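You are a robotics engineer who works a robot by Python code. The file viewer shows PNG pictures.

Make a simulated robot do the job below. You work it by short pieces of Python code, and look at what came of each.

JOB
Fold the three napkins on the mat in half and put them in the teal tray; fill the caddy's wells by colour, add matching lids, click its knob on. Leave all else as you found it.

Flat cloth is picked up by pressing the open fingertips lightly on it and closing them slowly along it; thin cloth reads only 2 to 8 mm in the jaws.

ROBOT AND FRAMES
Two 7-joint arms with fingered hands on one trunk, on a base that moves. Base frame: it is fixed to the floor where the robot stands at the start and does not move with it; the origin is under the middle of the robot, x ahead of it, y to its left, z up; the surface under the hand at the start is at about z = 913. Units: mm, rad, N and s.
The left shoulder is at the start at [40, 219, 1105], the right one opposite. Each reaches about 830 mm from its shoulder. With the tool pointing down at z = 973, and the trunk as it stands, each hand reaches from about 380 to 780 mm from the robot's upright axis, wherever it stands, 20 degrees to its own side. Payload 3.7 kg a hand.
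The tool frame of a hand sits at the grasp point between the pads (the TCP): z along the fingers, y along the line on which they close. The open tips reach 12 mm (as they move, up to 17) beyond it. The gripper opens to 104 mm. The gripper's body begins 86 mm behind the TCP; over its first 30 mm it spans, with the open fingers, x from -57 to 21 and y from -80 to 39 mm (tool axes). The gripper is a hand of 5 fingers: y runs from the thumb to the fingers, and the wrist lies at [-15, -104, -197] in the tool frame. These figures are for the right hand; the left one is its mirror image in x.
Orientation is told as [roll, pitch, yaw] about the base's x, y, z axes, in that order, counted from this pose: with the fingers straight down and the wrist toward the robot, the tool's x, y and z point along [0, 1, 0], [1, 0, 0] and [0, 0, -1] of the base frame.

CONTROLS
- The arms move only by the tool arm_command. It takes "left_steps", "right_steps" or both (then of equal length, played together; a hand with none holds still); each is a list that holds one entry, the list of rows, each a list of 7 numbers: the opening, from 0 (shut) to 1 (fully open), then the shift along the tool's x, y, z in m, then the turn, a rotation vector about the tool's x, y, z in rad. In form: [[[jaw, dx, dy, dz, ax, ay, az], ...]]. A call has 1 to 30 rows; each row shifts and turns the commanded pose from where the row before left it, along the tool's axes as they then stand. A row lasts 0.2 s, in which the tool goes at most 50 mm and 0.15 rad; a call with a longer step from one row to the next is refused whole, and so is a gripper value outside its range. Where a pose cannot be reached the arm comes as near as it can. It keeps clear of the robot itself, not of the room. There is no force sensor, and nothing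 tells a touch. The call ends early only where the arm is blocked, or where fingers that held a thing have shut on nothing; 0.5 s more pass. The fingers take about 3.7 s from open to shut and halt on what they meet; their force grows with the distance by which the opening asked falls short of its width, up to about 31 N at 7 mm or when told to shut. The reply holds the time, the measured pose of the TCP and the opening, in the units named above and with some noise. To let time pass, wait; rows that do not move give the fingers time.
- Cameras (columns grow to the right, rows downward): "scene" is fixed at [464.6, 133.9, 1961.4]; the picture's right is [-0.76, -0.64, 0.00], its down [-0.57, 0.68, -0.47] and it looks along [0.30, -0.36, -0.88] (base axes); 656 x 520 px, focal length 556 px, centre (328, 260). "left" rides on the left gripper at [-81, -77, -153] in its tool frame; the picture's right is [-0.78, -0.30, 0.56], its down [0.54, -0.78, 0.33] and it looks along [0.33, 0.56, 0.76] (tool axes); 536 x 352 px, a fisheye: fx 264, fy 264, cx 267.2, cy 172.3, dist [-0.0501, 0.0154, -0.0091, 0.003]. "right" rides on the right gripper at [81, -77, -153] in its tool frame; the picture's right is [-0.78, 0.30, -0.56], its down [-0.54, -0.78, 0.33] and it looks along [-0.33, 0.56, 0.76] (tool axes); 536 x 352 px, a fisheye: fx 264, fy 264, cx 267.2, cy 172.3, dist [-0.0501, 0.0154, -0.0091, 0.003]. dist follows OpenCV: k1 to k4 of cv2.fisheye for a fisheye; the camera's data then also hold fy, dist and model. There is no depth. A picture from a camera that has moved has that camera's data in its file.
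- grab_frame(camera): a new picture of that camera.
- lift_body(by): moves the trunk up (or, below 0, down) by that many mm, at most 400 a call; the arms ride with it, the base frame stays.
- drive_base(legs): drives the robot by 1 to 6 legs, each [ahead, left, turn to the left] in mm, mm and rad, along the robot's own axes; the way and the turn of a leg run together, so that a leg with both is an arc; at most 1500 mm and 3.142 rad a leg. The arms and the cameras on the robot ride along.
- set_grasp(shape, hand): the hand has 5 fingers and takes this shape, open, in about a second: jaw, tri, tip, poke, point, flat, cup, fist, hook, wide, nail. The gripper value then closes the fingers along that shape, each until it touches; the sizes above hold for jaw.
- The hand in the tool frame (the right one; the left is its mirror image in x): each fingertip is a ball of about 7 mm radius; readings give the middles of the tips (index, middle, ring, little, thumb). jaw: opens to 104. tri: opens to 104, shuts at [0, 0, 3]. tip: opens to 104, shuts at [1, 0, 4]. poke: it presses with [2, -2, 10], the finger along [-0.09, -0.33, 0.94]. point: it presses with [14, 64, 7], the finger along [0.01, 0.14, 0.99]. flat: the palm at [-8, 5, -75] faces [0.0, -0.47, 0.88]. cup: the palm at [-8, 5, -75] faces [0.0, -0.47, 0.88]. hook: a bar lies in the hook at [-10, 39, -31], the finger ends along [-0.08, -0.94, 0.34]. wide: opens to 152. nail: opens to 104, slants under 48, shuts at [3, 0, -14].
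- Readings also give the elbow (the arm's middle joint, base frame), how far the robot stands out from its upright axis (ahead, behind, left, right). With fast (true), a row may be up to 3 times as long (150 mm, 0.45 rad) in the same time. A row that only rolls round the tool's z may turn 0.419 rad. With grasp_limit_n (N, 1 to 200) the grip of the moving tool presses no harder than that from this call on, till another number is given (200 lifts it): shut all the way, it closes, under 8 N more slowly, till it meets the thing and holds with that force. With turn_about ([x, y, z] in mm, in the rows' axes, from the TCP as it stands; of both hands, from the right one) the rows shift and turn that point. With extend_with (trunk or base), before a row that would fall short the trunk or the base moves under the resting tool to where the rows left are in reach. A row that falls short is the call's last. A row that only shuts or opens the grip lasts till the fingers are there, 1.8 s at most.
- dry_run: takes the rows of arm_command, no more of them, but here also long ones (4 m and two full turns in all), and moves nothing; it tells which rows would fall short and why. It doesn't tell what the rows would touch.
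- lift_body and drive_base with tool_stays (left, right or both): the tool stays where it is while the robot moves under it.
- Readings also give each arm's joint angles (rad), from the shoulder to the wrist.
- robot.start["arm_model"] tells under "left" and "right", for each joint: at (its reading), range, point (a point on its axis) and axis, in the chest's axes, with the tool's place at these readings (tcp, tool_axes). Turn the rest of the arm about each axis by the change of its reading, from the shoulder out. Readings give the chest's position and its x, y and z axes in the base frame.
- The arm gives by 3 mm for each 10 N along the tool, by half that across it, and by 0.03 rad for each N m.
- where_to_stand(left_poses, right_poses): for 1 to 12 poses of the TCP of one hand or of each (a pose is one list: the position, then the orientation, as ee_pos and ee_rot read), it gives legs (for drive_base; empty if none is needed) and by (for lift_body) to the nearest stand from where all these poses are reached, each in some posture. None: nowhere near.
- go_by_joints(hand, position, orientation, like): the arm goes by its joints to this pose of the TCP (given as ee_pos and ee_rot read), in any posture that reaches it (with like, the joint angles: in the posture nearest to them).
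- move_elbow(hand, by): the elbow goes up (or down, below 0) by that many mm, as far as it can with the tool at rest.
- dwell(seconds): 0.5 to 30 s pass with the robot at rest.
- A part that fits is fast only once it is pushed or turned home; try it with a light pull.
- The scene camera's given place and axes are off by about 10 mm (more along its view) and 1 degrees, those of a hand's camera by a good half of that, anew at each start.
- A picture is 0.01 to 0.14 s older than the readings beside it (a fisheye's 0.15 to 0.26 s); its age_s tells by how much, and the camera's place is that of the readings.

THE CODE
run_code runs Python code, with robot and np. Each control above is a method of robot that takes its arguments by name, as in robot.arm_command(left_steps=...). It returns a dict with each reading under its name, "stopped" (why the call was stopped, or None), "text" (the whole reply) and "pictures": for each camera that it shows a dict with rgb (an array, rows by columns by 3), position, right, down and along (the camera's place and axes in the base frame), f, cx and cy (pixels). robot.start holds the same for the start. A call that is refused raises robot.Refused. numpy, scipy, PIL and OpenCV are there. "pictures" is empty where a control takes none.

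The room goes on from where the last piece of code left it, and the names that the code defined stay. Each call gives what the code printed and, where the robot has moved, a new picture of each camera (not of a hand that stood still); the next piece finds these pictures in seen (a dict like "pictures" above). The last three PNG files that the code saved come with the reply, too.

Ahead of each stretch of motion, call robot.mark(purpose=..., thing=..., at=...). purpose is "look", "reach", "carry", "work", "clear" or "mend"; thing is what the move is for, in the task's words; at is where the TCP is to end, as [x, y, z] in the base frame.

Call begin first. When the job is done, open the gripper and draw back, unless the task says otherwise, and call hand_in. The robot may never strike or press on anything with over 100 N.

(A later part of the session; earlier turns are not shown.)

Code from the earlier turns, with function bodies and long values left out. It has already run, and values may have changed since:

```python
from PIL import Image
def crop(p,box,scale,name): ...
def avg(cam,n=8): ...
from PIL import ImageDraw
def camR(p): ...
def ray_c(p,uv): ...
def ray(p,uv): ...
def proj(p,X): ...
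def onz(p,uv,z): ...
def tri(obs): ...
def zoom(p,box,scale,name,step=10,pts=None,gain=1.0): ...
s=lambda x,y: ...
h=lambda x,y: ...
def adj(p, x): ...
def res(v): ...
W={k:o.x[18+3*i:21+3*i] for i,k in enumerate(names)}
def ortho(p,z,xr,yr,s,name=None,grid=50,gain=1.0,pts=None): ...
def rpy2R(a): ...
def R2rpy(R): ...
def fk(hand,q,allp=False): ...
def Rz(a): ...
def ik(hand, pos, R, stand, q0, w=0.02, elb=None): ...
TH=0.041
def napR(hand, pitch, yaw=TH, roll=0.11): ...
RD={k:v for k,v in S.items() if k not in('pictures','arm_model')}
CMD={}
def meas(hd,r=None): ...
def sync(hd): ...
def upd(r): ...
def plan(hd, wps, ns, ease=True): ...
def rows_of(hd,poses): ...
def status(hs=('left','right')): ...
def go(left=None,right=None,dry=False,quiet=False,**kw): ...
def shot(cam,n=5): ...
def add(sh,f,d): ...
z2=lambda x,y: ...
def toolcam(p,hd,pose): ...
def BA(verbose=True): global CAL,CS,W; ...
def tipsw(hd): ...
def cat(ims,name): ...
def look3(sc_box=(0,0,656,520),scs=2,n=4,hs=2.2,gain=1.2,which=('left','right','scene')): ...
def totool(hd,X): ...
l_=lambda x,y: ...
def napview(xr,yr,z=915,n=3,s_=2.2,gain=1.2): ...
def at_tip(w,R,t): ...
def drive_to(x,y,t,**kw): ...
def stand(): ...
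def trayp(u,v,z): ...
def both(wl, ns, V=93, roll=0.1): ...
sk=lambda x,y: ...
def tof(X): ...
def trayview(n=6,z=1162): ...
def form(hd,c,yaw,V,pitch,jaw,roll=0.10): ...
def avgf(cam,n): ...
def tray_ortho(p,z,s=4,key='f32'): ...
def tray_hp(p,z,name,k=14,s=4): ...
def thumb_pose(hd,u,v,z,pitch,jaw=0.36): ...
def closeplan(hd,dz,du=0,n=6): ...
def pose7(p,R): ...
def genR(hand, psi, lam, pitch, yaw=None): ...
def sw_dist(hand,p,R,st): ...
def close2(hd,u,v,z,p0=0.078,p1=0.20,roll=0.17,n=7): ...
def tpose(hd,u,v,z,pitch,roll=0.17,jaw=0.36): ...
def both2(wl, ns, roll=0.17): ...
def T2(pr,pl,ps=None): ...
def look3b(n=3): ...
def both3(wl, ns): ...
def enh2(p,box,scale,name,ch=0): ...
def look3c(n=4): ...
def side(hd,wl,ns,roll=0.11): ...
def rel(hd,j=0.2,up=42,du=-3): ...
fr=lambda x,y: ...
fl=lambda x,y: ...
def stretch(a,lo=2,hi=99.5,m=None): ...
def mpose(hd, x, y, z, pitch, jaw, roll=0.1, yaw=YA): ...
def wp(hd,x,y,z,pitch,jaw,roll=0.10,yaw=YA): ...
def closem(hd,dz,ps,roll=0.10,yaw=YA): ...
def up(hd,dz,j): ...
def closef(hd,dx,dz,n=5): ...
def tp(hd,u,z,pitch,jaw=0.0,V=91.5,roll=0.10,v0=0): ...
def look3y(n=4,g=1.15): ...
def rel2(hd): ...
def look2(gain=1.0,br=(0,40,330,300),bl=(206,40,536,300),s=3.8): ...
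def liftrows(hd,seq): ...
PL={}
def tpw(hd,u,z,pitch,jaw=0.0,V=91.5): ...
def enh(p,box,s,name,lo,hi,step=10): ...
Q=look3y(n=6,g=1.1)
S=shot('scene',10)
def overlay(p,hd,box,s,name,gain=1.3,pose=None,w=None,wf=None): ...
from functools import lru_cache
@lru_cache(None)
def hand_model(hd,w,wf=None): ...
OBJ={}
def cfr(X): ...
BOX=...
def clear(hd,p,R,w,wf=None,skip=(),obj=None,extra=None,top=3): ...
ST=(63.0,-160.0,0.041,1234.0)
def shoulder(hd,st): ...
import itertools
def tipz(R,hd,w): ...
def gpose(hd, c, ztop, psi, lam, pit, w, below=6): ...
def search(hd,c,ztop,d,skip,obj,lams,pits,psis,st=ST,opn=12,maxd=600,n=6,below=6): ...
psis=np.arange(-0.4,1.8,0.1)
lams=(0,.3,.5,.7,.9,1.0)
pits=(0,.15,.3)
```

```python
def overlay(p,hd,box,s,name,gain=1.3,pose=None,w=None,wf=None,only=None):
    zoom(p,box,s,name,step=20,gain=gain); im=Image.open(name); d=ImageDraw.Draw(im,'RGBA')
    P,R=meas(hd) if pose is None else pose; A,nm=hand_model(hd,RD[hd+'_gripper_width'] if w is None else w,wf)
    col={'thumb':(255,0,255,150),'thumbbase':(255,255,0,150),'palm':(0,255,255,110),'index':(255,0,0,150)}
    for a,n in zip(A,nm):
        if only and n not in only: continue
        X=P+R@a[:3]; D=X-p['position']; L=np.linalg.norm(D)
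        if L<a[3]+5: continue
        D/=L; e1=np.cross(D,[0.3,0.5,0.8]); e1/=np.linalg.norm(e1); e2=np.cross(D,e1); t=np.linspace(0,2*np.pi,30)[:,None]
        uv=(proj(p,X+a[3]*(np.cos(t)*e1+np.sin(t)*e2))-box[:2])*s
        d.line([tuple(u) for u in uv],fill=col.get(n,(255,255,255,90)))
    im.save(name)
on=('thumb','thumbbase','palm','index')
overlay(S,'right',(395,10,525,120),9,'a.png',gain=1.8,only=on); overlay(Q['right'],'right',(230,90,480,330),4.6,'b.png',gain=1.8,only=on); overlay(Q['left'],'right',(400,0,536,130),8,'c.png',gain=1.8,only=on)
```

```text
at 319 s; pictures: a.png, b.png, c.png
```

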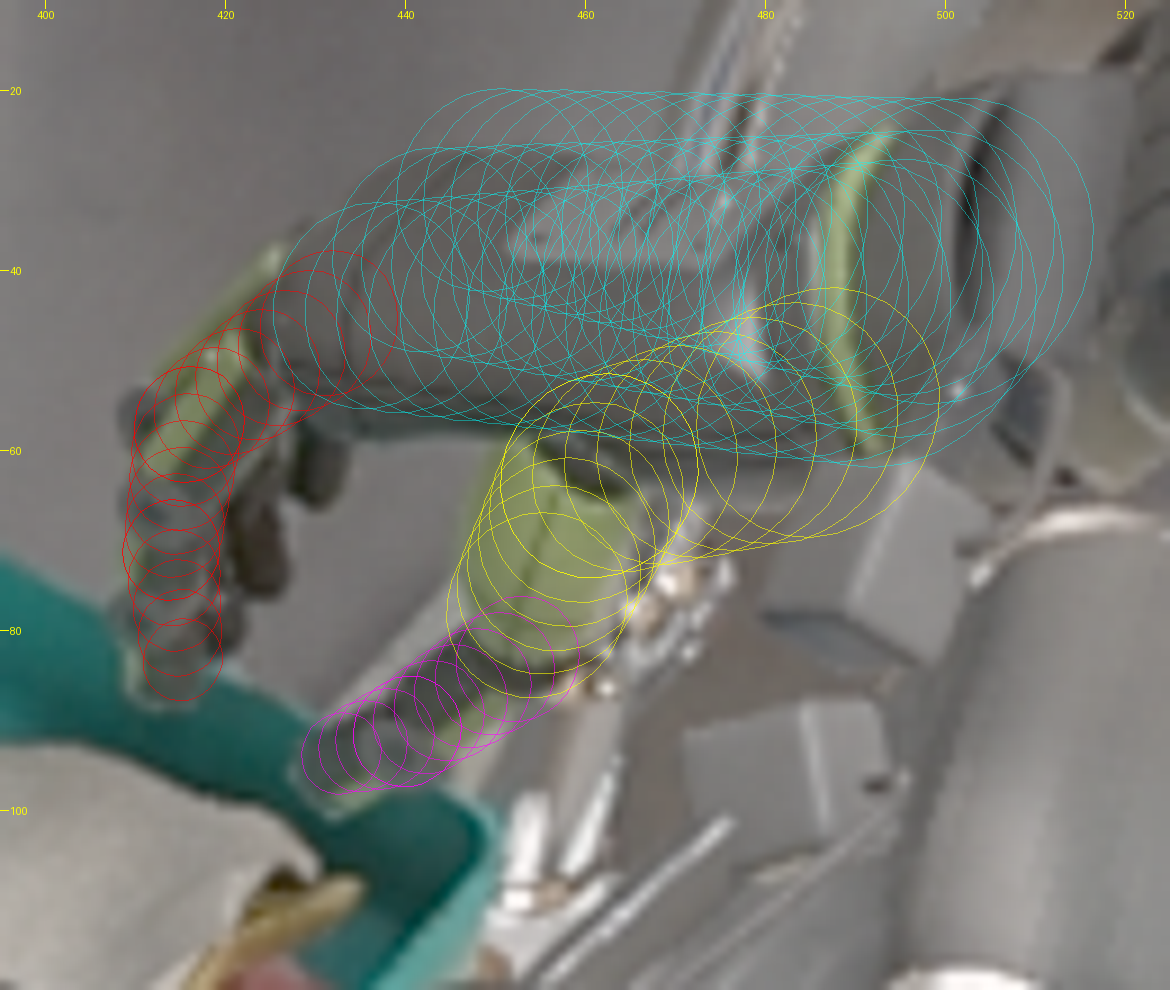

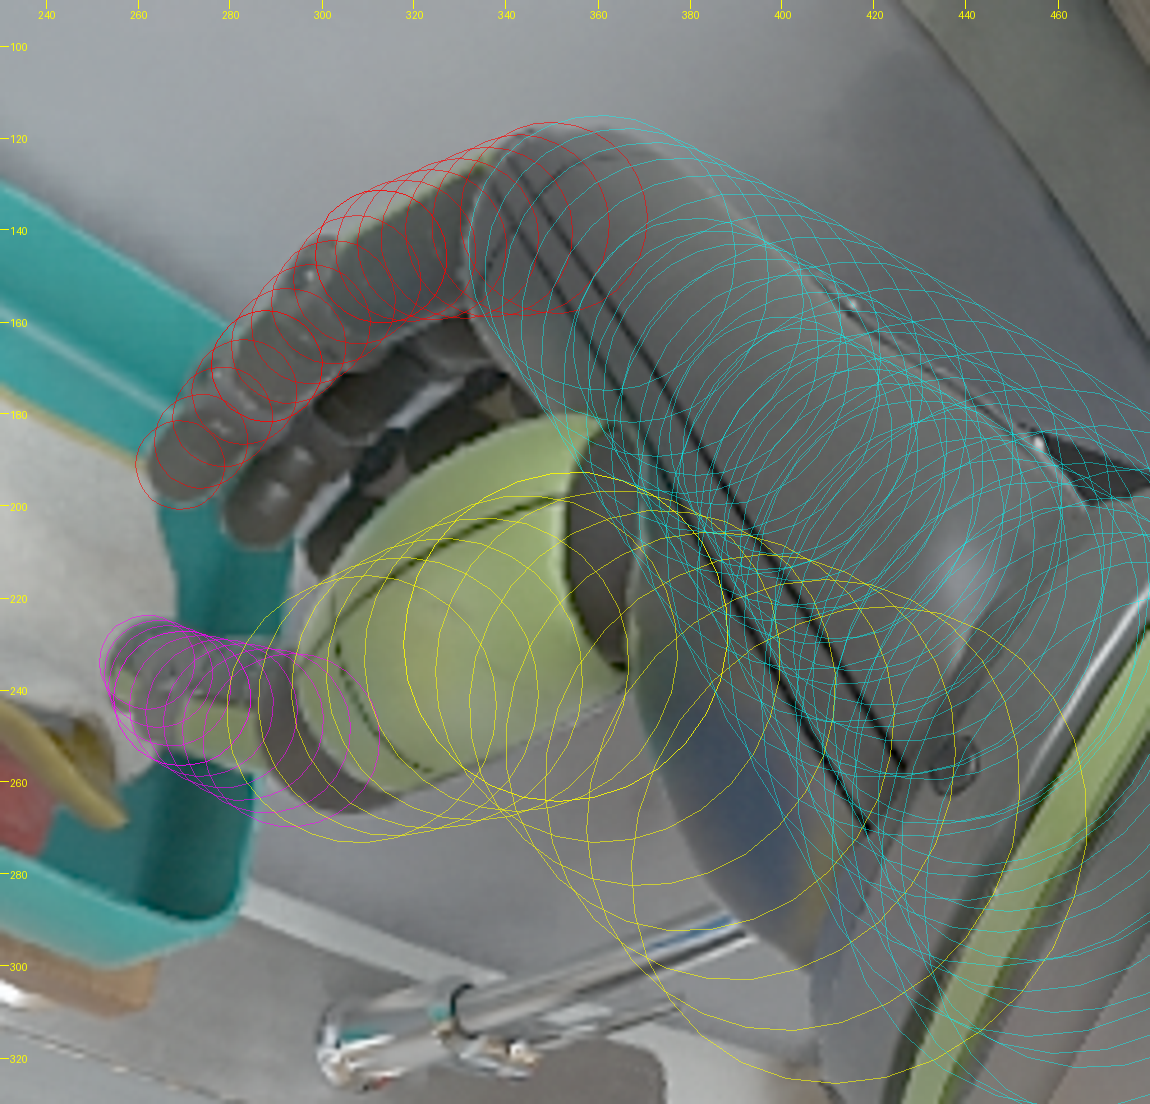

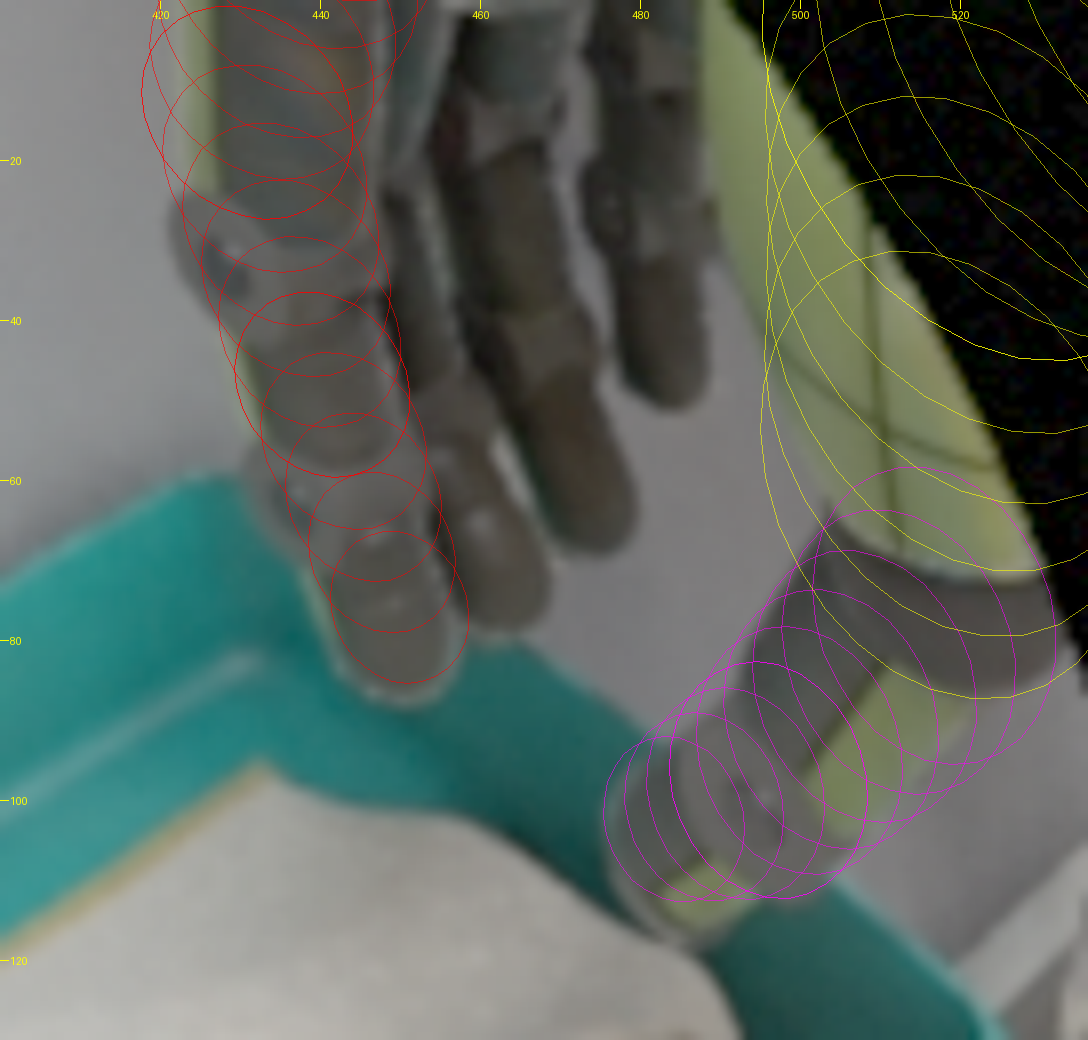

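```python
Q={c:shot(c,10) for c in('left','right')}
pp=[proj(Q['left'],[754,-150,z]) for z in(941.5,1000,1010,1020)]; print(np.round(pp,1))
zoom(Q['left'],(200,300,320,352),10,'a.png',gain=1.5,pts=pp)
zoom(S,(295,305,325,335),30,'b.png',gain=1.2,step=5,pts=[proj(S,[754,-150,z]) for z in(941.5,1000,1010,1020)])
zoom(Q['left'],(120,255,210,345),11,'c.png',gain=1.8,pts=[proj(Q['left'],[*W['sh_blk'][:2],z]) for z in(1157,1207,1220)])
```

```text
[[270.6 348.5]
 [252.2 346.9]
 [248.7 346.5]
 [245.  346.1]]
at 319 s; pictures: a.png, b.png, c.png
```

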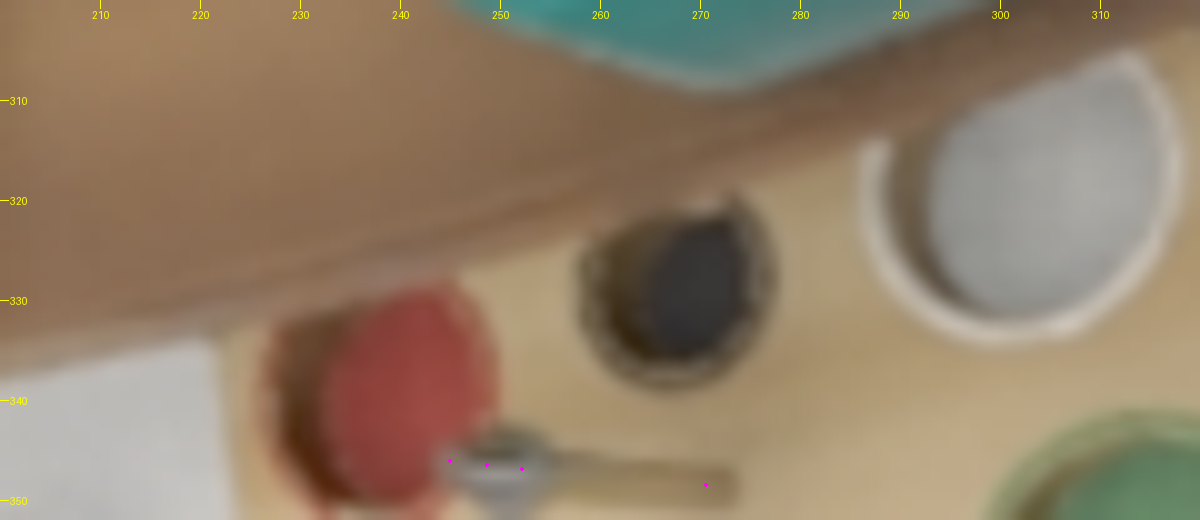

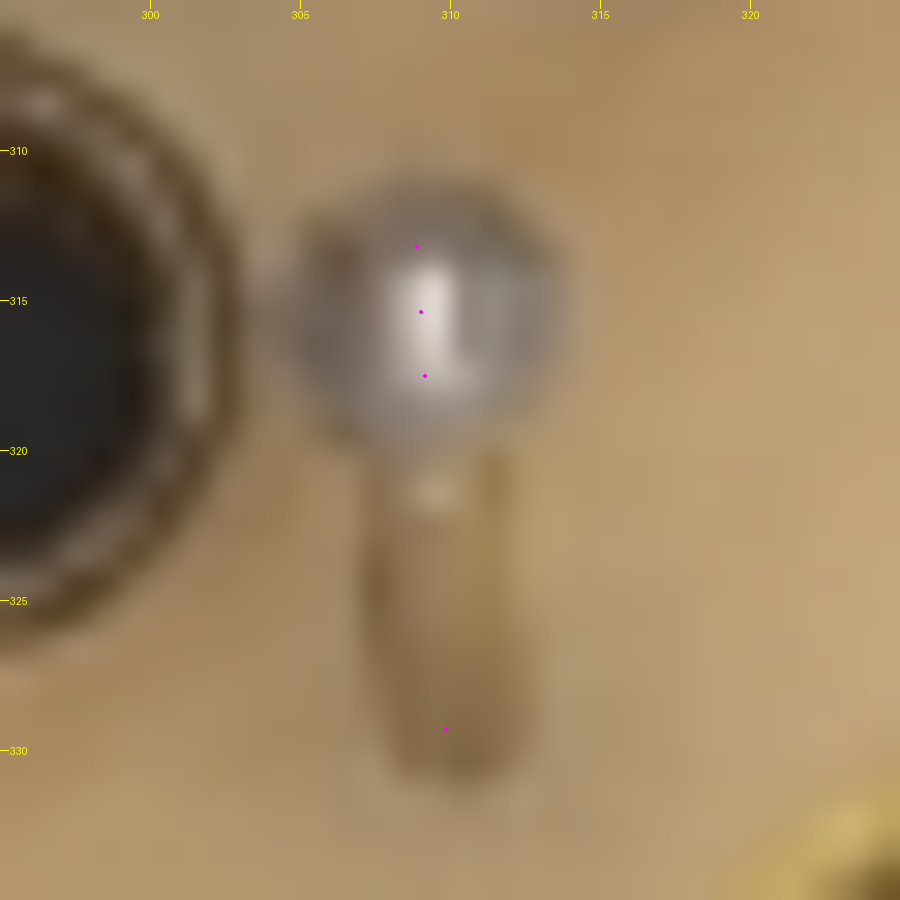

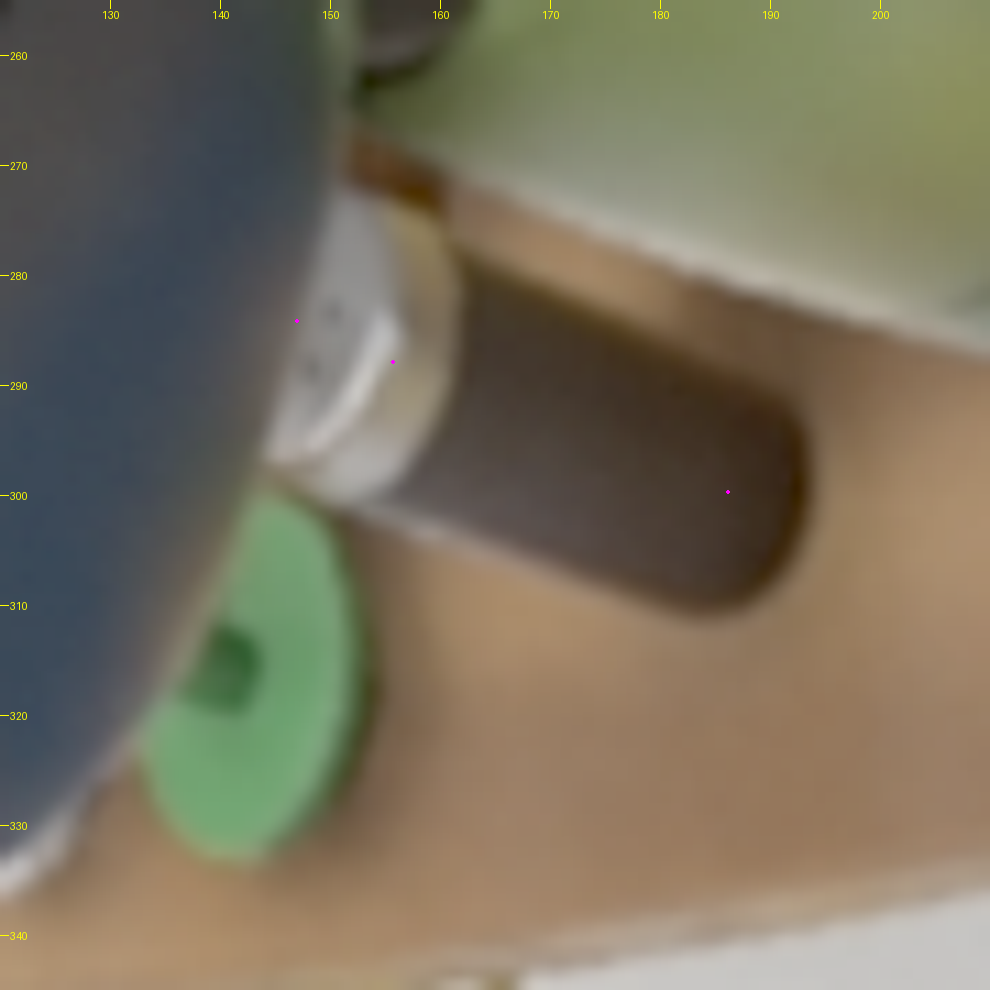

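```python
@lru_cache(None)
def hand_model(hd,w,wf=None):
    wf=w if wf is None else wf; sg=1 if hd=='right' else -1; out=[]; names=[]
    def cap(a,b,ra,rb,nm,n=None):
        a=np.array(a,float);b=np.array(b,float); n=n or int(np.linalg.norm(a-b)/6)+2
        for t in np.linspace(0,1,n): out.append(np.r_[a+(b-a)*t,ra+(rb-ra)*t]); names.append(nm)
    for nm,x,zt,ww,kz in(('index',6,3.5,w,-80),('middle',-11,4,w,-80),('ring',-28,0,wf,-82),('little',-43,-15,wf,-88)):
        h=ww/2+7; tip=(x,h,zt); dip=(x+(1 if x>0 else 0),h+3+(52-ww/2)*0.22,zt-20); pip=(x+(2 if x>0 else -1),31+ww*0.27,zt-46+ww*0.04); kn=(x*1.05+3,24,kz)
        cap(tip,dip,7.5,8.5,nm); cap(dip,pip,8.5,9,nm); cap(pip,kn,9,11,nm)
    h=w/2+7
    cap((0,-h-1,3),(0,-h*0.85-11,-10),8.5,10,'thumb'); cap((0,-h*0.85-11,-10),(0,-28-h*0.45,-40),10,11,'thumb'); cap((0,-27-h*0.45,-50),(0,-24,-78),13,16,'thumbbase'); cap((0,-24,-82),(-5,-50,-120),14,18,'thumbbase')
    for x in(-38,-17,4): cap((x,20,-84),(-15+(x+17)*0.5,-55,-138),16,24,'palm')
    cap((-15,-66,-147),(-15,-104,-197),34,46,'wrist')
    cap((82,-82,-160),(82,-82,-160),23,23,'cam',1); cap((70,-90,-168),(10,-85,-170),10,10,'cam')
    A=np.array(out); A[:,0]*=sg; return A,np.array(names)
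OBJ['post']=[(754,-150,5,941,1002),(754,-150,9,1002,1009),(754,-150,3,1009,1021)]
psis=np.arange(-1.2,2.3,0.1)
res=[]
for hd in('right','left'):
  for lam in(-.3,0,.2,.4,.6,.8,1.0):
    for pit in(0,.15,.3,.45):
      for psi in psis:
        p,R=gpose(hd,W['w_blk'],985,psi,lam,pit,33,below=7); s=sw_dist(hd,p,R,ST)
        if s>603: continue
        cl=min(clear(hd,p,R,41,top=1)+clear(hd,p,R,33,top=1)+clear(hd,p+[0,0,12],R,33,top=1)+clear(hd,p+[0,0,25],R,33,top=1))
        res.append((cl,hd,lam,pit,round(psi,1),round(s)))
for r in sorted(res,reverse=True)[:30]: print(r)
```

```text
((9.3, 'post', 'palm'), 'left', 1.0, 0, np.float64(1.6), 573)
((9.3, 'post', 'palm'), 'left', 0.8, 0, np.float64(1.6), 592)
((8.9, 'caddy', 'thumb'), 'right', 0.4, 0.3, np.float64(1.2), 597)
((8.9, 'caddy', 'thumb'), 'left', 0.4, 0.3, np.float64(1.2), 603)
((8.9, 'caddy', 'thumb'), 'left', 0.4, 0.3, np.float64(1.1), 594)
((8.8, 'post', 'palm'), 'left', 0.6, 0.15, np.float64(1.4), 599)
((8.7, 'post', 'thumbbase'), 'right', 1.0, 0, np.float64(1.6), 566)
((8.6, 'post', 'thumbbase'), 'right', 0.8, 0, np.float64(1.6), 585)
((8.6, 'post', 'palm'), 'right', 0.8, 0, np.float64(1.7), 594)
((8.4, 'post', 'middle'), 'right', 1.0, 0, np.float64(1.7), 575)
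((8.3, 'post', 'thumbbase'), 'right', 0.6, 0.15, np.float64(1.4), 593)
((8.3, 'post', 'thumbbase'), 'left', 1.0, 0.15, np.float64(1.4), 562)
((7.9, 'post', 'palm'), 'right', 0.8, 0.15, np.float64(1.5), 577)
((7.8, 'post', 'palm'), 'right', 1.0, 0.15, np.float64(1.5), 561)
((7.2, 'post', 'thumbbase'), 'left', 1.0, 0, np.float64(1.5), 567)
((7.1, 'post', 'thumbbase'), 'left', 0.8, 0, np.float64(1.5), 585)
((7.0, 'post', 'thumbbase'), 'right', 0.4, 0.3, np.float64(1.1), 588)
((6.8, 'post', 'thumbbase'), 'left', 0.6, 0.15, np.float64(1.3), 592)
((6.8, 'post', 'palm'), 'left', 0.8, 0.15, np.float64(1.5), 583)
((6.8, 'post', 'index'), 'left', 0.8, 0, np.float64(1.7), 600)
((6.7, 'post', 'thumbbase'), 'left', 0.2, 0.3, np.float64(0.8), 595)
((6.4, 'post', 'thumbbase'), 'left', 0.8, 0.15, np.float64(1.4), 576)
((6.3, 'post', 'thumbbase'), 'right', 1.0, 0.15, np.float64(1.4), 555)
((6.3, 'post', 'palm'), 'left', 1.0, 0.15, np.float64(1.5), 567)
((6.1, 'post', 'middle'), 'left', 1.0, 0, np.float64(1.7), 580)
((6.0, 'post', 'palm'), 'right', 0.8, 0.15, np.float64(1.6), 587)
((5.9, 'post', 'palm'), 'left', 0.6, 0.3, np.float64(1.2), 579)
((5.4, 'post', 'thumbbase'), 'left', 0.4, 0.3, np.float64(1.0), 587)
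((5.4, 'post', 'palm'), 'right', 1.0, 0.15, np.float64(1.6), 569)
((5.3, 'caddy', 'thumb'), 'right', 0, 0.45, np.float64(0.8), 599)
at 319 s; pictures: none, as the robot has not moved
```

```python
import copy
def scan(hd,c,ztop,d,skip,obj,lam,pit,psis,opn=12,below=6,ups=(0,),st=ST):
    s=''
    for psi in psis:
        p,R=gpose(hd,c,ztop,psi,lam,pit,d,below); sd=sw_dist(hd,p,R,st)
        cl=min(sum([clear(hd,p+[0,0,u],R,d+opn,None,skip,obj,top=1) for u in ups],[])+clear(hd,p,R,d,None,skip,obj,top=1))
        s+=f' {psi:.1f}:{cl[0]:.0f}({cl[1][:7]},{cl[2][:3]})/{sd:.0f}'
    return s
ob=copy.deepcopy(OBJ); ob['sh_blk']=[(*W['w_blk'][:2],17,920,984)]
ps=(.7,.9,1.1,1.3,1.5)
for it,hd in(('cup_wht','left'),('cup_red','left'),('sh_yel','right'),('cup_brn','left'),('cup_grn','left')):
    c=it[-3:]; cup=it[0]=='c'; d=51 if cup else 33
    for lam,pit in((1.0,0.0),(0.9,0.1)):
        print(it,hd,lam,pit,'pick',scan(hd,W[it],1212 if cup else 1220,d,(it,),ob,lam,pit,ps))
        print('     place',scan(hd,W['w_'+c],976 if cup else 984,d,(it,),ob,lam,pit,ps,ups=(0,25)))
    ob[it]=[(*W['w_'+c][:2],d/2+.3,920,976 if cup else 984)]
```

```text
cup_wht left 1.0 0.0 pick  0.7:-9(cup_grn,ind)/589 0.9:-9(cup_grn,ind)/584 1.1:-5(cup_grn,ind)/589 1.3:1(cup_grn,ind)/604 1.5:5(cup_grn,mid)/627
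     place  0.7:6(caddy,ind)/648 0.9:6(caddy,ind)/622 1.1:6(caddy,ind)/602 1.3:6(caddy,ind)/592 1.5:6(caddy,ind)/591
cup_wht left 0.9 0.1 pick  0.7:-4(cup_grn,ind)/588 0.9:-7(cup_grn,ind)/588 1.1:-3(cup_grn,ind)/598 1.3:2(cup_grn,ind)/616 1.5:7(cup_grn,mid)/642
     place  0.7:4(caddy,thu)/636 0.9:4(caddy,thu)/613 1.1:4(caddy,thu)/598 1.3:4(caddy,thu)/592 1.5:4(caddy,thu)/596
cup_red left 1.0 0.0 pick  0.7:-7(cup_brn,ind)/600 0.9:-7(cup_brn,ind)/585 1.1:-2(cup_brn,ind)/580 1.3:6(cup_brn,ind)/585 1.5:6(cup_grn,thu)/599
     place  0.7:-16(post,pal)/572 0.9:-10(post,pal)/552 1.1:-3(sh_blk,ind)/541 1.3:1(sh_blk,mid)/540 1.5:6(sh_blk,mid)/548
cup_red left 0.9 0.1 pick  0.7:-0(cup_brn,ind)/595 0.9:-2(cup_brn,ind)/584 1.1:1(cup_brn,ind)/584 1.3:7(cup_brn,ind)/593 1.5:6(cup_grn,thu)/612
     place  0.7:-13(post,pal)/564 0.9:-9(sh_blk,ind)/548 1.1:-2(sh_blk,ind)/541 1.3:4(sh_blk,ind)/545 1.5:4(caddy,thu)/557
sh_yel right 1.0 0.0 pick  0.7:0(cup_brn,ind)/630 0.9:0(cup_brn,ind)/610 1.1:5(cup_brn,ind)/598 1.3:11(cup_brn,ind)/596 1.5:12(knob,thu)/605
     place  0.7:3(post,rin)/516 0.9:7(post,rin)/492 1.1:12(post,rin)/476 1.3:14(caddy,ind)/470 1.5:14(caddy,ind)/475
sh_yel right 0.9 0.1 pick  0.7:6(cup_brn,ind)/622 0.9:6(cup_brn,ind)/606 1.1:8(cup_brn,ind)/599 1.3:11(knob,thu)/602 1.5:9(knob,thu)/615
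     place  0.7:2(post,rin)/505 0.9:6(post,rin)/485 1.1:10(post,rin)/474 1.3:14(caddy,thu)/473 1.5:14(caddy,thu)/482
cup_brn left 1.0 0.0 pick  0.7:12(wall,rin)/629 0.9:16(wall,rin)/610 1.1:21(wall,rin)/599 1.3:27(wall,rin)/598 1.5:28(shelf,ind)/607
     place  0.7:-10(sh_yel,ind)/503 0.9:-10(sh_yel,ind)/481 1.1:-7(sh_yel,ind)/468 1.3:0(sh_yel,mid)/465 1.5:4(sh_yel,mid)/472
cup_brn left 0.9 0.1 pick  0.7:12(wall,rin)/622 0.9:16(wall,rin)/606 1.1:20(wall,rin)/600 1.3:25(shelf,thu)/604 1.5:25(shelf,thu)/617
     place  0.7:-7(sh_yel,ind)/494 0.9:-9(sh_yel,ind)/476 1.1:-5(sh_yel,ind)/467 1.3:2(sh_yel,ind)/469 1.5:4(caddy,thu)/481
cup_grn left 1.0 0.0 pick  0.7:3(wall,rin)/599 0.9:7(wall,rin)/589 1.1:12(wall,rin)/589 1.3:18(wall,rin)/599 1.5:25(wall,rin)/618
     place  0.7:6(caddy,ind)/588 0.9:6(caddy,ind)/559 1.1:6(caddy,ind)/537 1.3:6(caddy,ind)/524 1.5:6(sh_yel,thu)/520
cup_grn left 0.9 0.1 pick  0.7:3(wall,rin)/596 0.9:6(wall,rin)/591 1.1:11(wall,rin)/596 1.3:17(wall,rin)/609 1.5:23(wall,rin)/632
     place  0.7:4(caddy,thu)/575 0.9:4(caddy,thu)/550 1.1:4(caddy,thu)/532 1.3:4(caddy,thu)/523 1.5:4(caddy,thu)/524
at 319 s; pictures: none, as the robot has not moved
```

```python
def bestpsi(hd,c,ztop,d,skip,obj,lam,pit,ups=(0,),opn=12,st=ST,maxd=603,below=6,psis=np.arange(-0.2,2.0,0.1)):
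    best=((-99,'',''),None,None)
    for psi in psis:
        p,R=gpose(hd,c,ztop,psi,lam,pit,d,below); sd=sw_dist(hd,p,R,st)
        if sd>maxd: continue
        cl=min(sum([clear(hd,p+[0,0,u],R,d+opn,None,tuple(skip)+('caddy',),obj,top=1) for u in ups],[]))
        if cl[0]>best[0][0]: best=(cl,round(float(psi),1),round(sd))
    return best
def tryorder(order,n=3):
    ob=copy.deepcopy(OBJ)
    for it,hd in order:
        c=it[-3:]; cup=it[0]=='c'; d=51 if cup else 33; out=[]
        if it!='sh_blk':
          for lam,pit in[(.3,.35),(.5,.3),(.7,.2),(.7,.3),(.85,.1),(.85,.2),(1.0,0),(1.0,.1),(1.15,0)]:
            a=bestpsi(hd,W[it],1212 if cup else 1220,d,(it,),ob,lam,pit); b=bestpsi(hd,W['w_'+c],976 if cup else 984,d,(it,),ob,lam,pit,ups=(0,25),opn=8)
            out.append((min(a[0][0],b[0][0]),lam,pit,a,b))
          print(it,hd)
          for o in sorted(out,reverse=True)[:n]: print('   ',o)
        ob[it]=[(*W['w_'+c][:2],d/2+.3,920,976 if cup else 984)]
tryorder([('sh_blk','right'),('cup_red','left'),('cup_wht','left'),('cup_brn','left'),('cup_grn','left'),('sh_yel','right')])
print('-----')
tryorder([('sh_blk','right'),('sh_yel','right'),('cup_brn','left'),('cup_red','left'),('cup_grn','left'),('cup_wht','left')])
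```

```text
cup_red left
    (13.5, 0.5, 0.3, ((13.5, 'wall', 'ring'), 0.7, 601), ((17.7, 'post', 'palm'), 0.3, 571))
    (12.2, 0.7, 0.2, ((12.2, 'cup_brn', 'index'), 0.6, 601), ((12.4, 'sh_blk', 'middle'), 1.6, 592))
    (11.8, 0.7, 0.3, ((11.8, 'lid_wht', 'thumb'), 0.7, 583), ((15.0, 'sh_blk', 'middle'), 1.6, 597))
cup_wht left
    (10.1, 0.7, 0.3, ((10.1, 'cup_grn', 'index'), 0.5, 587), ((20.3, 'counter', 'thumb'), 0.9, 598))
    (9.0, 0.7, 0.2, ((9.0, 'cup_grn', 'index'), 0.5, 601), ((25.4, 'sh_blk', 'thumb'), 1.0, 601))
    (5.1, 0.85, 0.2, ((5.1, 'cup_grn', 'index'), 0.4, 596), ((25.4, 'sh_blk', 'thumb'), 1.0, 599))
cup_brn left
    (14.6, 1.15, 0, ((16.7, 'sh_yel', 'middle'), 1.6, 596), ((14.6, 'counter', 'cam'), 0.7, 509))
    (13.6, 1.0, 0.1, ((13.6, 'sh_yel', 'index'), 1.4, 596), ((31.3, 'counter', 'thumb'), 1.3, 465))
    (12.6, 0.7, 0.3, ((12.6, 'sh_yel', 'index'), 1.0, 601), ((20.3, 'counter', 'thumb'), 1.0, 469))
cup_grn left
    (18.9, 1.0, 0.1, ((18.9, 'wall', 'ring'), 1.3, 595), ((31.3, 'counter', 'thumb'), 1.2, 525))
    (18.2, 1.0, 0, ((18.2, 'wall', 'ring'), 1.3, 599), ((34.0, 'counter', 'index'), 1.2, 529))
    (14.6, 1.15, 0, ((26.2, 'shelf', 'index'), 1.5, 599), ((14.6, 'counter', 'cam'), 0.7, 596))
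sh_yel right
    (8.5, 0.85, 0.2, ((16.5, 'knob', 'thumb'), 0.9, 598), ((8.5, 'cup_grn', 'thumb'), 1.5, 488))
    (7.6, 1.0, 0.1, ((16.7, 'knob', 'thumb'), 0.9, 598), ((7.6, 'cup_brn', 'index'), 1.5, 476))
    (7.6, 0.7, 0.3, ((18.7, 'knob', 'thumb'), 0.8, 600), ((7.6, 'post', 'little'), 1.4, 494))
-----
sh_yel right
    (16.5, 0.7, 0.3, ((16.5, 'cup_brn', 'index'), 0.8, 600), ((18.4, 'post', 'little'), 1.9, 563))
    (13.1, 1.0, 0, ((13.1, 'knob', 'thumb'), 1.4, 599), ((32.0, 'post', 'ring'), 1.8, 500))
    (11.4, 1.15, 0, ((11.4, 'cup_brn', 'index'), 1.3, 579), ((22.6, 'counter', 'cam'), 1.4, 467))
cup_brn left
    (16.3, 0.85, 0.2, ((18.7, 'shelf', 'thumb'), 1.1, 596), ((16.3, 'sh_yel', 'middle'), 1.9, 541))
    (15.3, 1.0, 0.1, ((22.3, 'cup_red', 'thumb'), 1.1, 590), ((15.3, 'sh_yel', 'ring'), 1.9, 521))
    (14.2, 1.15, 0, ((22.0, 'cup_red', 'thumb'), 1.1, 584), ((14.2, 'sh_yel', 'ring'), 1.9, 508))
cup_red left
    (13.2, 0.7, 0.3, ((13.2, 'shelf', 'thumb'), 0.8, 582), ((15.0, 'sh_blk', 'middle'), 1.6, 597))
    (13.1, 0.85, 0.2, ((18.7, 'shelf', 'thumb'), 0.9, 579), ((13.1, 'sh_blk', 'middle'), 1.6, 575))
    (12.4, 0.7, 0.2, ((18.5, 'wall', 'ring'), 1.0, 598), ((12.4, 'sh_blk', 'middle'), 1.6, 592))
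cup_grn left
    (14.1, 1.15, 0, ((14.1, 'cup_wht', 'thumb'), 1.1, 572), ((14.6, 'counter', 'cam'), 0.7, 596))
    (13.1, 1.0, 0.1, ((13.1, 'wall', 'ring'), 1.1, 582), ((31.3, 'counter', 'thumb'), 0.6, 597))
    (11.9, 1.0, 0, ((11.9, 'wall', 'ring'), 1.1, 589), ((30.9, 'sh_yel', 'thumb'), 0.7, 588))
cup_wht left
    (13.0, 0.85, 0.1, ((15.3, 'wall', 'ring'), 1.0, 599), ((13.0, 'cup_grn', 'thumbbase'), 1.4, 596))
    (10.8, 0.7, 0.2, ((10.8, 'wall', 'ring'), 0.8, 602), ((13.5, 'post', 'thumbbase'), 1.3, 602))
    (10.5, 0.7, 0.3, ((13.2, 'shelf', 'thumb'), 0.9, 599), ((10.5, 'post', 'thumbbase'), 1.3, 598))
at 319 s; pictures: none, as the robot has not moved
```

```python
def held_sph(p,R,H):
    # H: (offset of the axis' top centre in the tool frame, radius, height) -> spheres
    c=p+R@H[0]; r,h=H[1],H[2]; t=np.linspace(0,2*np.pi,16,endpoint=False)
    return np.array([[c[0]+(r-2)*np.cos(a),c[1]+(r-2)*np.sin(a),c[2]-dz,2] for a in t for dz in np.linspace(2,h-2,5)])
def check(hd,rows,skip=(),H=None,w=None,st=None,obj=None,show=True,wf=None):
    st=stand() if st is None else st; out=[]; prev=CMD[hd]
    for i,(p,R,j) in enumerate(rows):
        best=None
        for pp in((p+prev[0])/2,p):
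            cl=clear(hd,pp,R,round(j*104) if w is None else w,wf,skip,obj,None if H is None else held_sph(pp,R,H),top=1)[0]
            best=cl if best is None else min(best,cl)
        out.append((i,np.round(p).astype(int).tolist(),best,round(sw_dist(hd,p,R,st)))); prev=(p,R,j)
    if show:
        for o in out: print(o)
    else: print(hd,'min clear',min(o[2] for o in out),'max reach',max(o[3] for o in out))
    return out
def P_(hd,x,y,z,psi,lam,pit=0.0,j=None): return (np.array([x,y,z],float),genR(hd,psi,lam,pit,TH),j)
DY=Rz(TH)@np.array([-2,305,0])
gR=gpose('right',W['sh_blk'],1220,1.5,0.9,0,33,below=7); print(gR[0])
preR=np.array([712,-170,1245])-DY; preL=np.array([660,50,1075])-DY
PL['right']=plan('right',[P_('right',765,-520,1268,0.55,0.3,0.18,0.4),P_('right',*preR,1.5,0.9,0,0.45)],[7,10])
PL['left']=plan('left',[P_('left',705,-320,1245,0.35,0.2,0.2,0.3),P_('left',660,-285,1165,0.9,0.6,0.1,0.3),P_('left',*preL,1.35,0.9,0,0.3)],[5,6,6])
for hd in('left','right'): check(hd,PL[hd],show=False)
r=go(PL['left'],PL['right'],dry=True)
q={hd:np.array(RD[hd+'_joint angles']) for hd in CMD}
for hd in q:
    qq=q[hd]
    for p,R,j in PL[hd][3::4]+PL[hd][-1:]:
        qq,e1,e2,P=ik(hd,p,R,stand(),qq); print(hd,np.round(qq,2),round(e1,1),round(e2,3),'elbow',np.round(P[3]))
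```

```text
[ 798.59 -163.21 1206.87]
left min clear (38.4, 'tray', 'thumb') max reach 563
right min clear (39.3, 'tray', 'thumb') max reach 579
left 17 rows, max step 23.5 0.117
right 17 rows, max step 9.2 0.144
every row is in reach
left fingertips at the last pose, as now bent (base frame): [[678.0, -272.0, 1066.0], [688.0, -269.0, 1080.0], [695.0, -268.0, 1096.0], [695.0, -269.0, 1114.0], [671.0, -237.0, 1072.0]]
right fingertips at the last pose, as now bent (base frame): [[726.0, -458.0, 1238.0], [736.0, -459.0, 1251.0], [745.0, -458.0, 1266.0], [744.0, -456.0, 1286.0], [728.0, -494.0, 1243.0]]
left [ 2.02  0.47 -1.7   1.31  1.33 -1.1   0.65] 0.0 0.0 elbow [ 365. -109. 1358.]
left [ 2.03  0.64 -1.75  1.62  1.28 -1.04  0.39] 0.0 0.0 elbow [ 339.  -62. 1351.]
left [ 1.95  0.8  -1.85  1.83  1.09 -0.81  0.12] 0.0 0.0 elbow [ 317.  -21. 1317.]
left [ 1.83  0.91 -1.98  1.83  0.9  -0.43 -0.21] 0.0 0.0 elbow [ 300.    3. 1281.]
left [ 1.83  0.91 -1.99  1.82  0.9  -0.4  -0.23] 0.0 0.0 elbow [ 299.    4. 1279.]
right [ 1.77  0.23 -1.2   0.88  1.05 -1.23  0.37] 0.0 0.0 elbow [ 431. -723. 1305.]
right [ 1.78  0.28 -1.22  1.03  1.13 -1.25  0.02] 0.0 0.0 elbow [ 428. -739. 1308.]
right [ 1.71  0.39 -1.22  1.3   1.18 -1.1  -0.39] 0.0 0.0 elbow [ 424. -774. 1285.]
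right [ 1.65  0.45 -1.21  1.42  1.27 -0.97 -0.78] 0.0 0.0 elbow [ 420. -793. 1265.]
right [ 1.64  0.46 -1.21  1.42  1.28 -0.96 -0.81] 0.0 0.0 elbow [ 420. -794. 1264.]
at 319 s; pictures: scene
```

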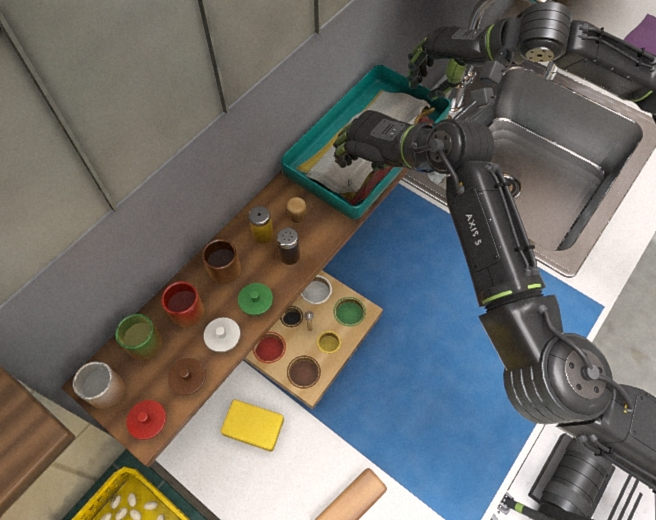

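```python
robot.mark(purpose='reach',thing='black shaker',at=[799,-163,1207])
for hd in('right','left'):
    r=upd(robot.set_grasp(shape='tri',hand=hd)); print(r['stopped'],RD[hd+'_fingertips'],RD[hd+'_gripper_width'])
    CMD[hd]=(CMD[hd][0],CMD[hd][1],1.0)
status()
```

```text
None [[9.1, 56.3, 3.5], [-8.8, 59.1, 4.8], [-25.0, -6.8, -51.0], [-36.2, -9.6, -57.0], [0.3, -58.7, 2.0]] 98.2
None [[-9.0, 58.2, 2.5], [9.4, 59.3, 4.3], [25.1, -8.1, -51.5], [36.5, -8.6, -57.7], [0.2, -57.8, 2.2]] 103.0
t 320.8 stopped: None | base [75.2, -463.1, 0.041] chest [76.3, -465.7, 1234.3]
  left pos [ 789.1 -342.9 1249.5] dev [-1.64 -0.62 -0.5 ] rotdev [-0.001, -0.008, 0.0] w 103.0 elb [389.0, -166.1, 1345.1] q [1.941, 0.276, -1.663, 0.918, 1.346, -1.03, 0.77]
  right pos [ 808.2 -528.5 1250.7] dev [-0.62 -0.83  0.7 ] rotdev [-0.002, 0.001, -0.002] w 98.2 elb [429.1, -714.1, 1301.1] q [1.758, 0.194, -1.189, 0.794, 0.993, -1.197, 0.609]
at 321 s; pictures: scene, right, left
```

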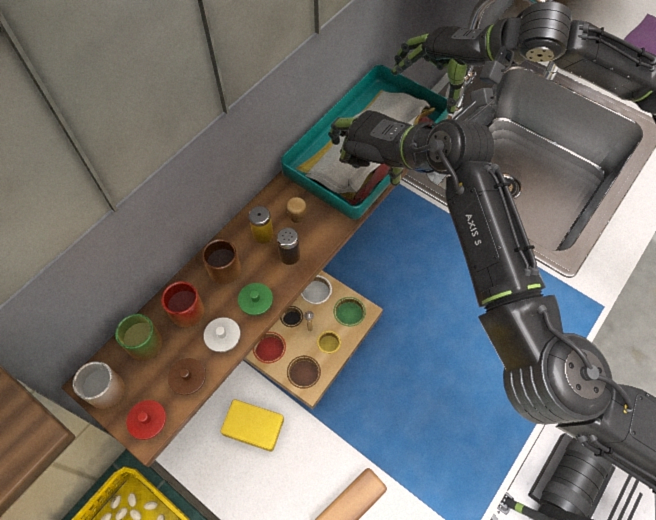

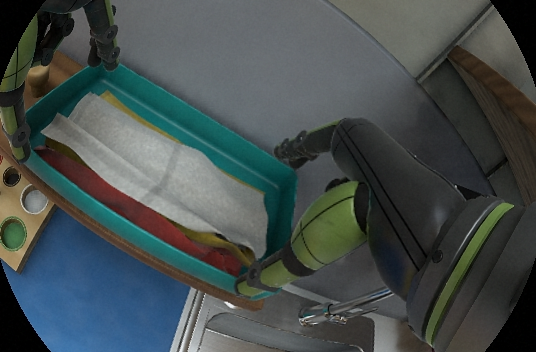

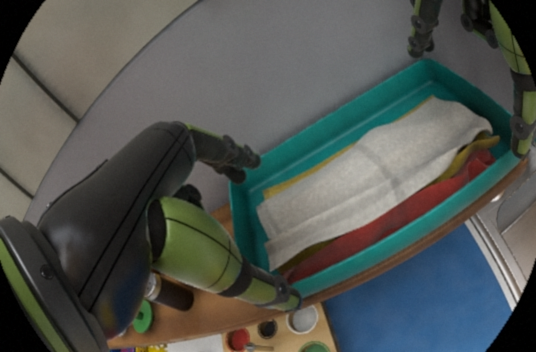

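```python
@lru_cache(None)
def hand_model(hd,w,wf=None):
    sg=1 if hd=='right' else -1; out=[]; names=[]
    def cap(a,b,ra,rb,nm,n=None):
        a=np.array(a,float);b=np.array(b,float); n=n or int(np.linalg.norm(a-b)/6)+2
        for t in np.linspace(0,1,n): out.append(np.r_[a+(b-a)*t,ra+(rb-ra)*t]); names.append(nm)
    for nm,x,zt,kx in(('index',9,3.5,9),('middle',-9,4,-9)):
        ww=w; h=ww/2+7; tip=(x,h,zt); dip=(x,h+3+(52-ww/2)*0.22,zt-20); pip=(x,31+ww*0.27,zt-46+ww*0.04); kn=(kx,24,-80)
        cap(tip,dip,7.5,8.5,nm); cap(dip,pip,8.5,9,nm); cap(pip,kn,9,11,nm)
    for nm,x,t in(('ring',-26,(-25,-7,-51)),('little',-40,(-36,-9,-57))):
        pip=(x,18,t[2]+8); dip=(x,0,t[2]+14)
        cap(t,dip,7.5,8.5,nm); cap(dip,pip,8.5,9,nm); cap(pip,(x,24,-82),9,11,nm)
    h=w/2+7
    cap((0,-h-1,3),(0,-h*0.85-11,-10),8.5,10,'thumb'); cap((0,-h*0.85-11,-10),(0,-28-h*0.45,-40),10,11,'thumb'); cap((0,-27-h*0.45,-50),(0,-24,-78),13,16,'thumbbase'); cap((0,-24,-82),(-5,-50,-120),14,18,'thumbbase')
    for x in(-38,-17,4): cap((x,20,-84),(-15+(x+17)*0.5,-55,-138),16,24,'palm')
    cap((-15,-66,-147),(-15,-104,-197),34,46,'wrist')
    cap((82,-82,-160),(82,-82,-160),23,23,'cam',1); cap((70,-90,-168),(10,-85,-170),10,10,'cam')
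    A=np.array(out); A[:,0]*=sg; return A,np.array(names)
def tipz(R,hd,w):
    sg=1 if hd=='right' else -1; h=w/2+7
    return [(R@np.array(t))[2] for t in((9*sg,h,3.5),(-9*sg,h,4),(0,-h,3))]
def gpose(hd,c,ztop,psi,lam,pit,w,below=6):
    R=genR(hd,psi,lam,pit,TH)
    z=ztop-below-max(tipz(R,hd,w)[:2]); off=R@np.array([0,0,3.5])
    return np.array([c[0]-off[0],c[1]-off[1],z]),R
PL['right']=plan('right',[P_('right',765,-520,1268,0.55,0.3,0.18,0.7),P_('right',*preR,1.5,0.9,0,0.46)],[7,11])
PL['left']=plan('left',[P_('left',700,-320,1250,0.35,0.2,0.2,0.8),P_('left',655,-285,1165,0.9,0.6,0.1,0.62),P_('left',*preL,1.35,0.9,0,0.62)],[5,6,7])
for hd in('left','right'): check(hd,PL[hd],show=False)
go(PL['left'],PL['right'])
```

```text
left min clear (39.8, 'tray', 'thumb') max reach 563
right min clear (33.4, 'tray', 'thumb') max reach 579
t 325.5 stopped: None | base [75.2, -463.1, 0.041] chest [75.2, -465.0, 1233.2]
  left pos [ 673.3 -255.5 1074.2] dev [-1.2  -0.84 -0.8 ] rotdev [-0.001, -0.004, 0.002] w 67.4 elb [295.1, 3.7, 1275.0] q [1.81, 0.922, -1.963, 1.834, 0.883, -0.417, -0.229]
  right pos [ 725.3 -475.  1245.1] dev [-1.2  -0.34  0.1 ] rotdev [-0.002, 0.0, -0.002] w 48.3 elb [416.0, -794.9, 1263.8] q [1.649, 0.457, -1.197, 1.426, 1.276, -0.972, -0.805]
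at 326 s; pictures: scene, right, left
```

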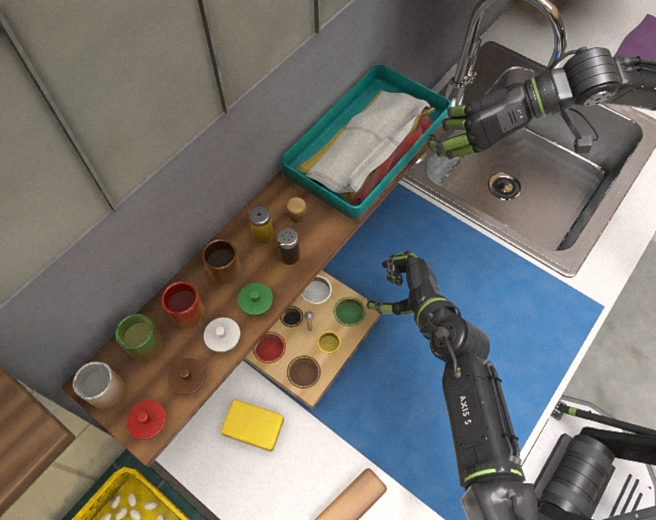

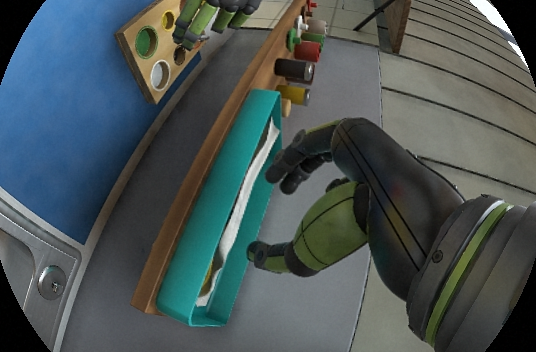

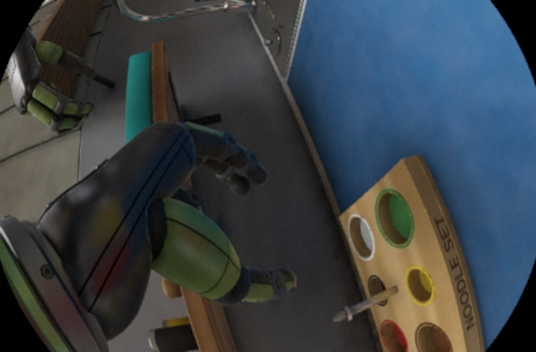

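```python
Q={c:shot(c,10) for c in('left','right','scene')}; QA=dict(Q)
ortho(Q['scene'],1175,(750,960),(-610,-270),3.8,'a.png',gain=1.2)
zoom(Q['left'],(320,190,470,352),7,'b.png',gain=1.6,pts=[proj(Q['left'],[754,-150,z]) for z in(941.5,1000,1010,1020)])
zoom(Q['right'],(260,0,340,125),9,'c.png',gain=1.6,pts=[proj(Q['right'],[*W[k][:2],z]) for k in('sh_blk','sh_yel','knob') for z in(1157,W[k][2])])
```

```text
at 326 s; pictures: a.png, b.png, c.png
```

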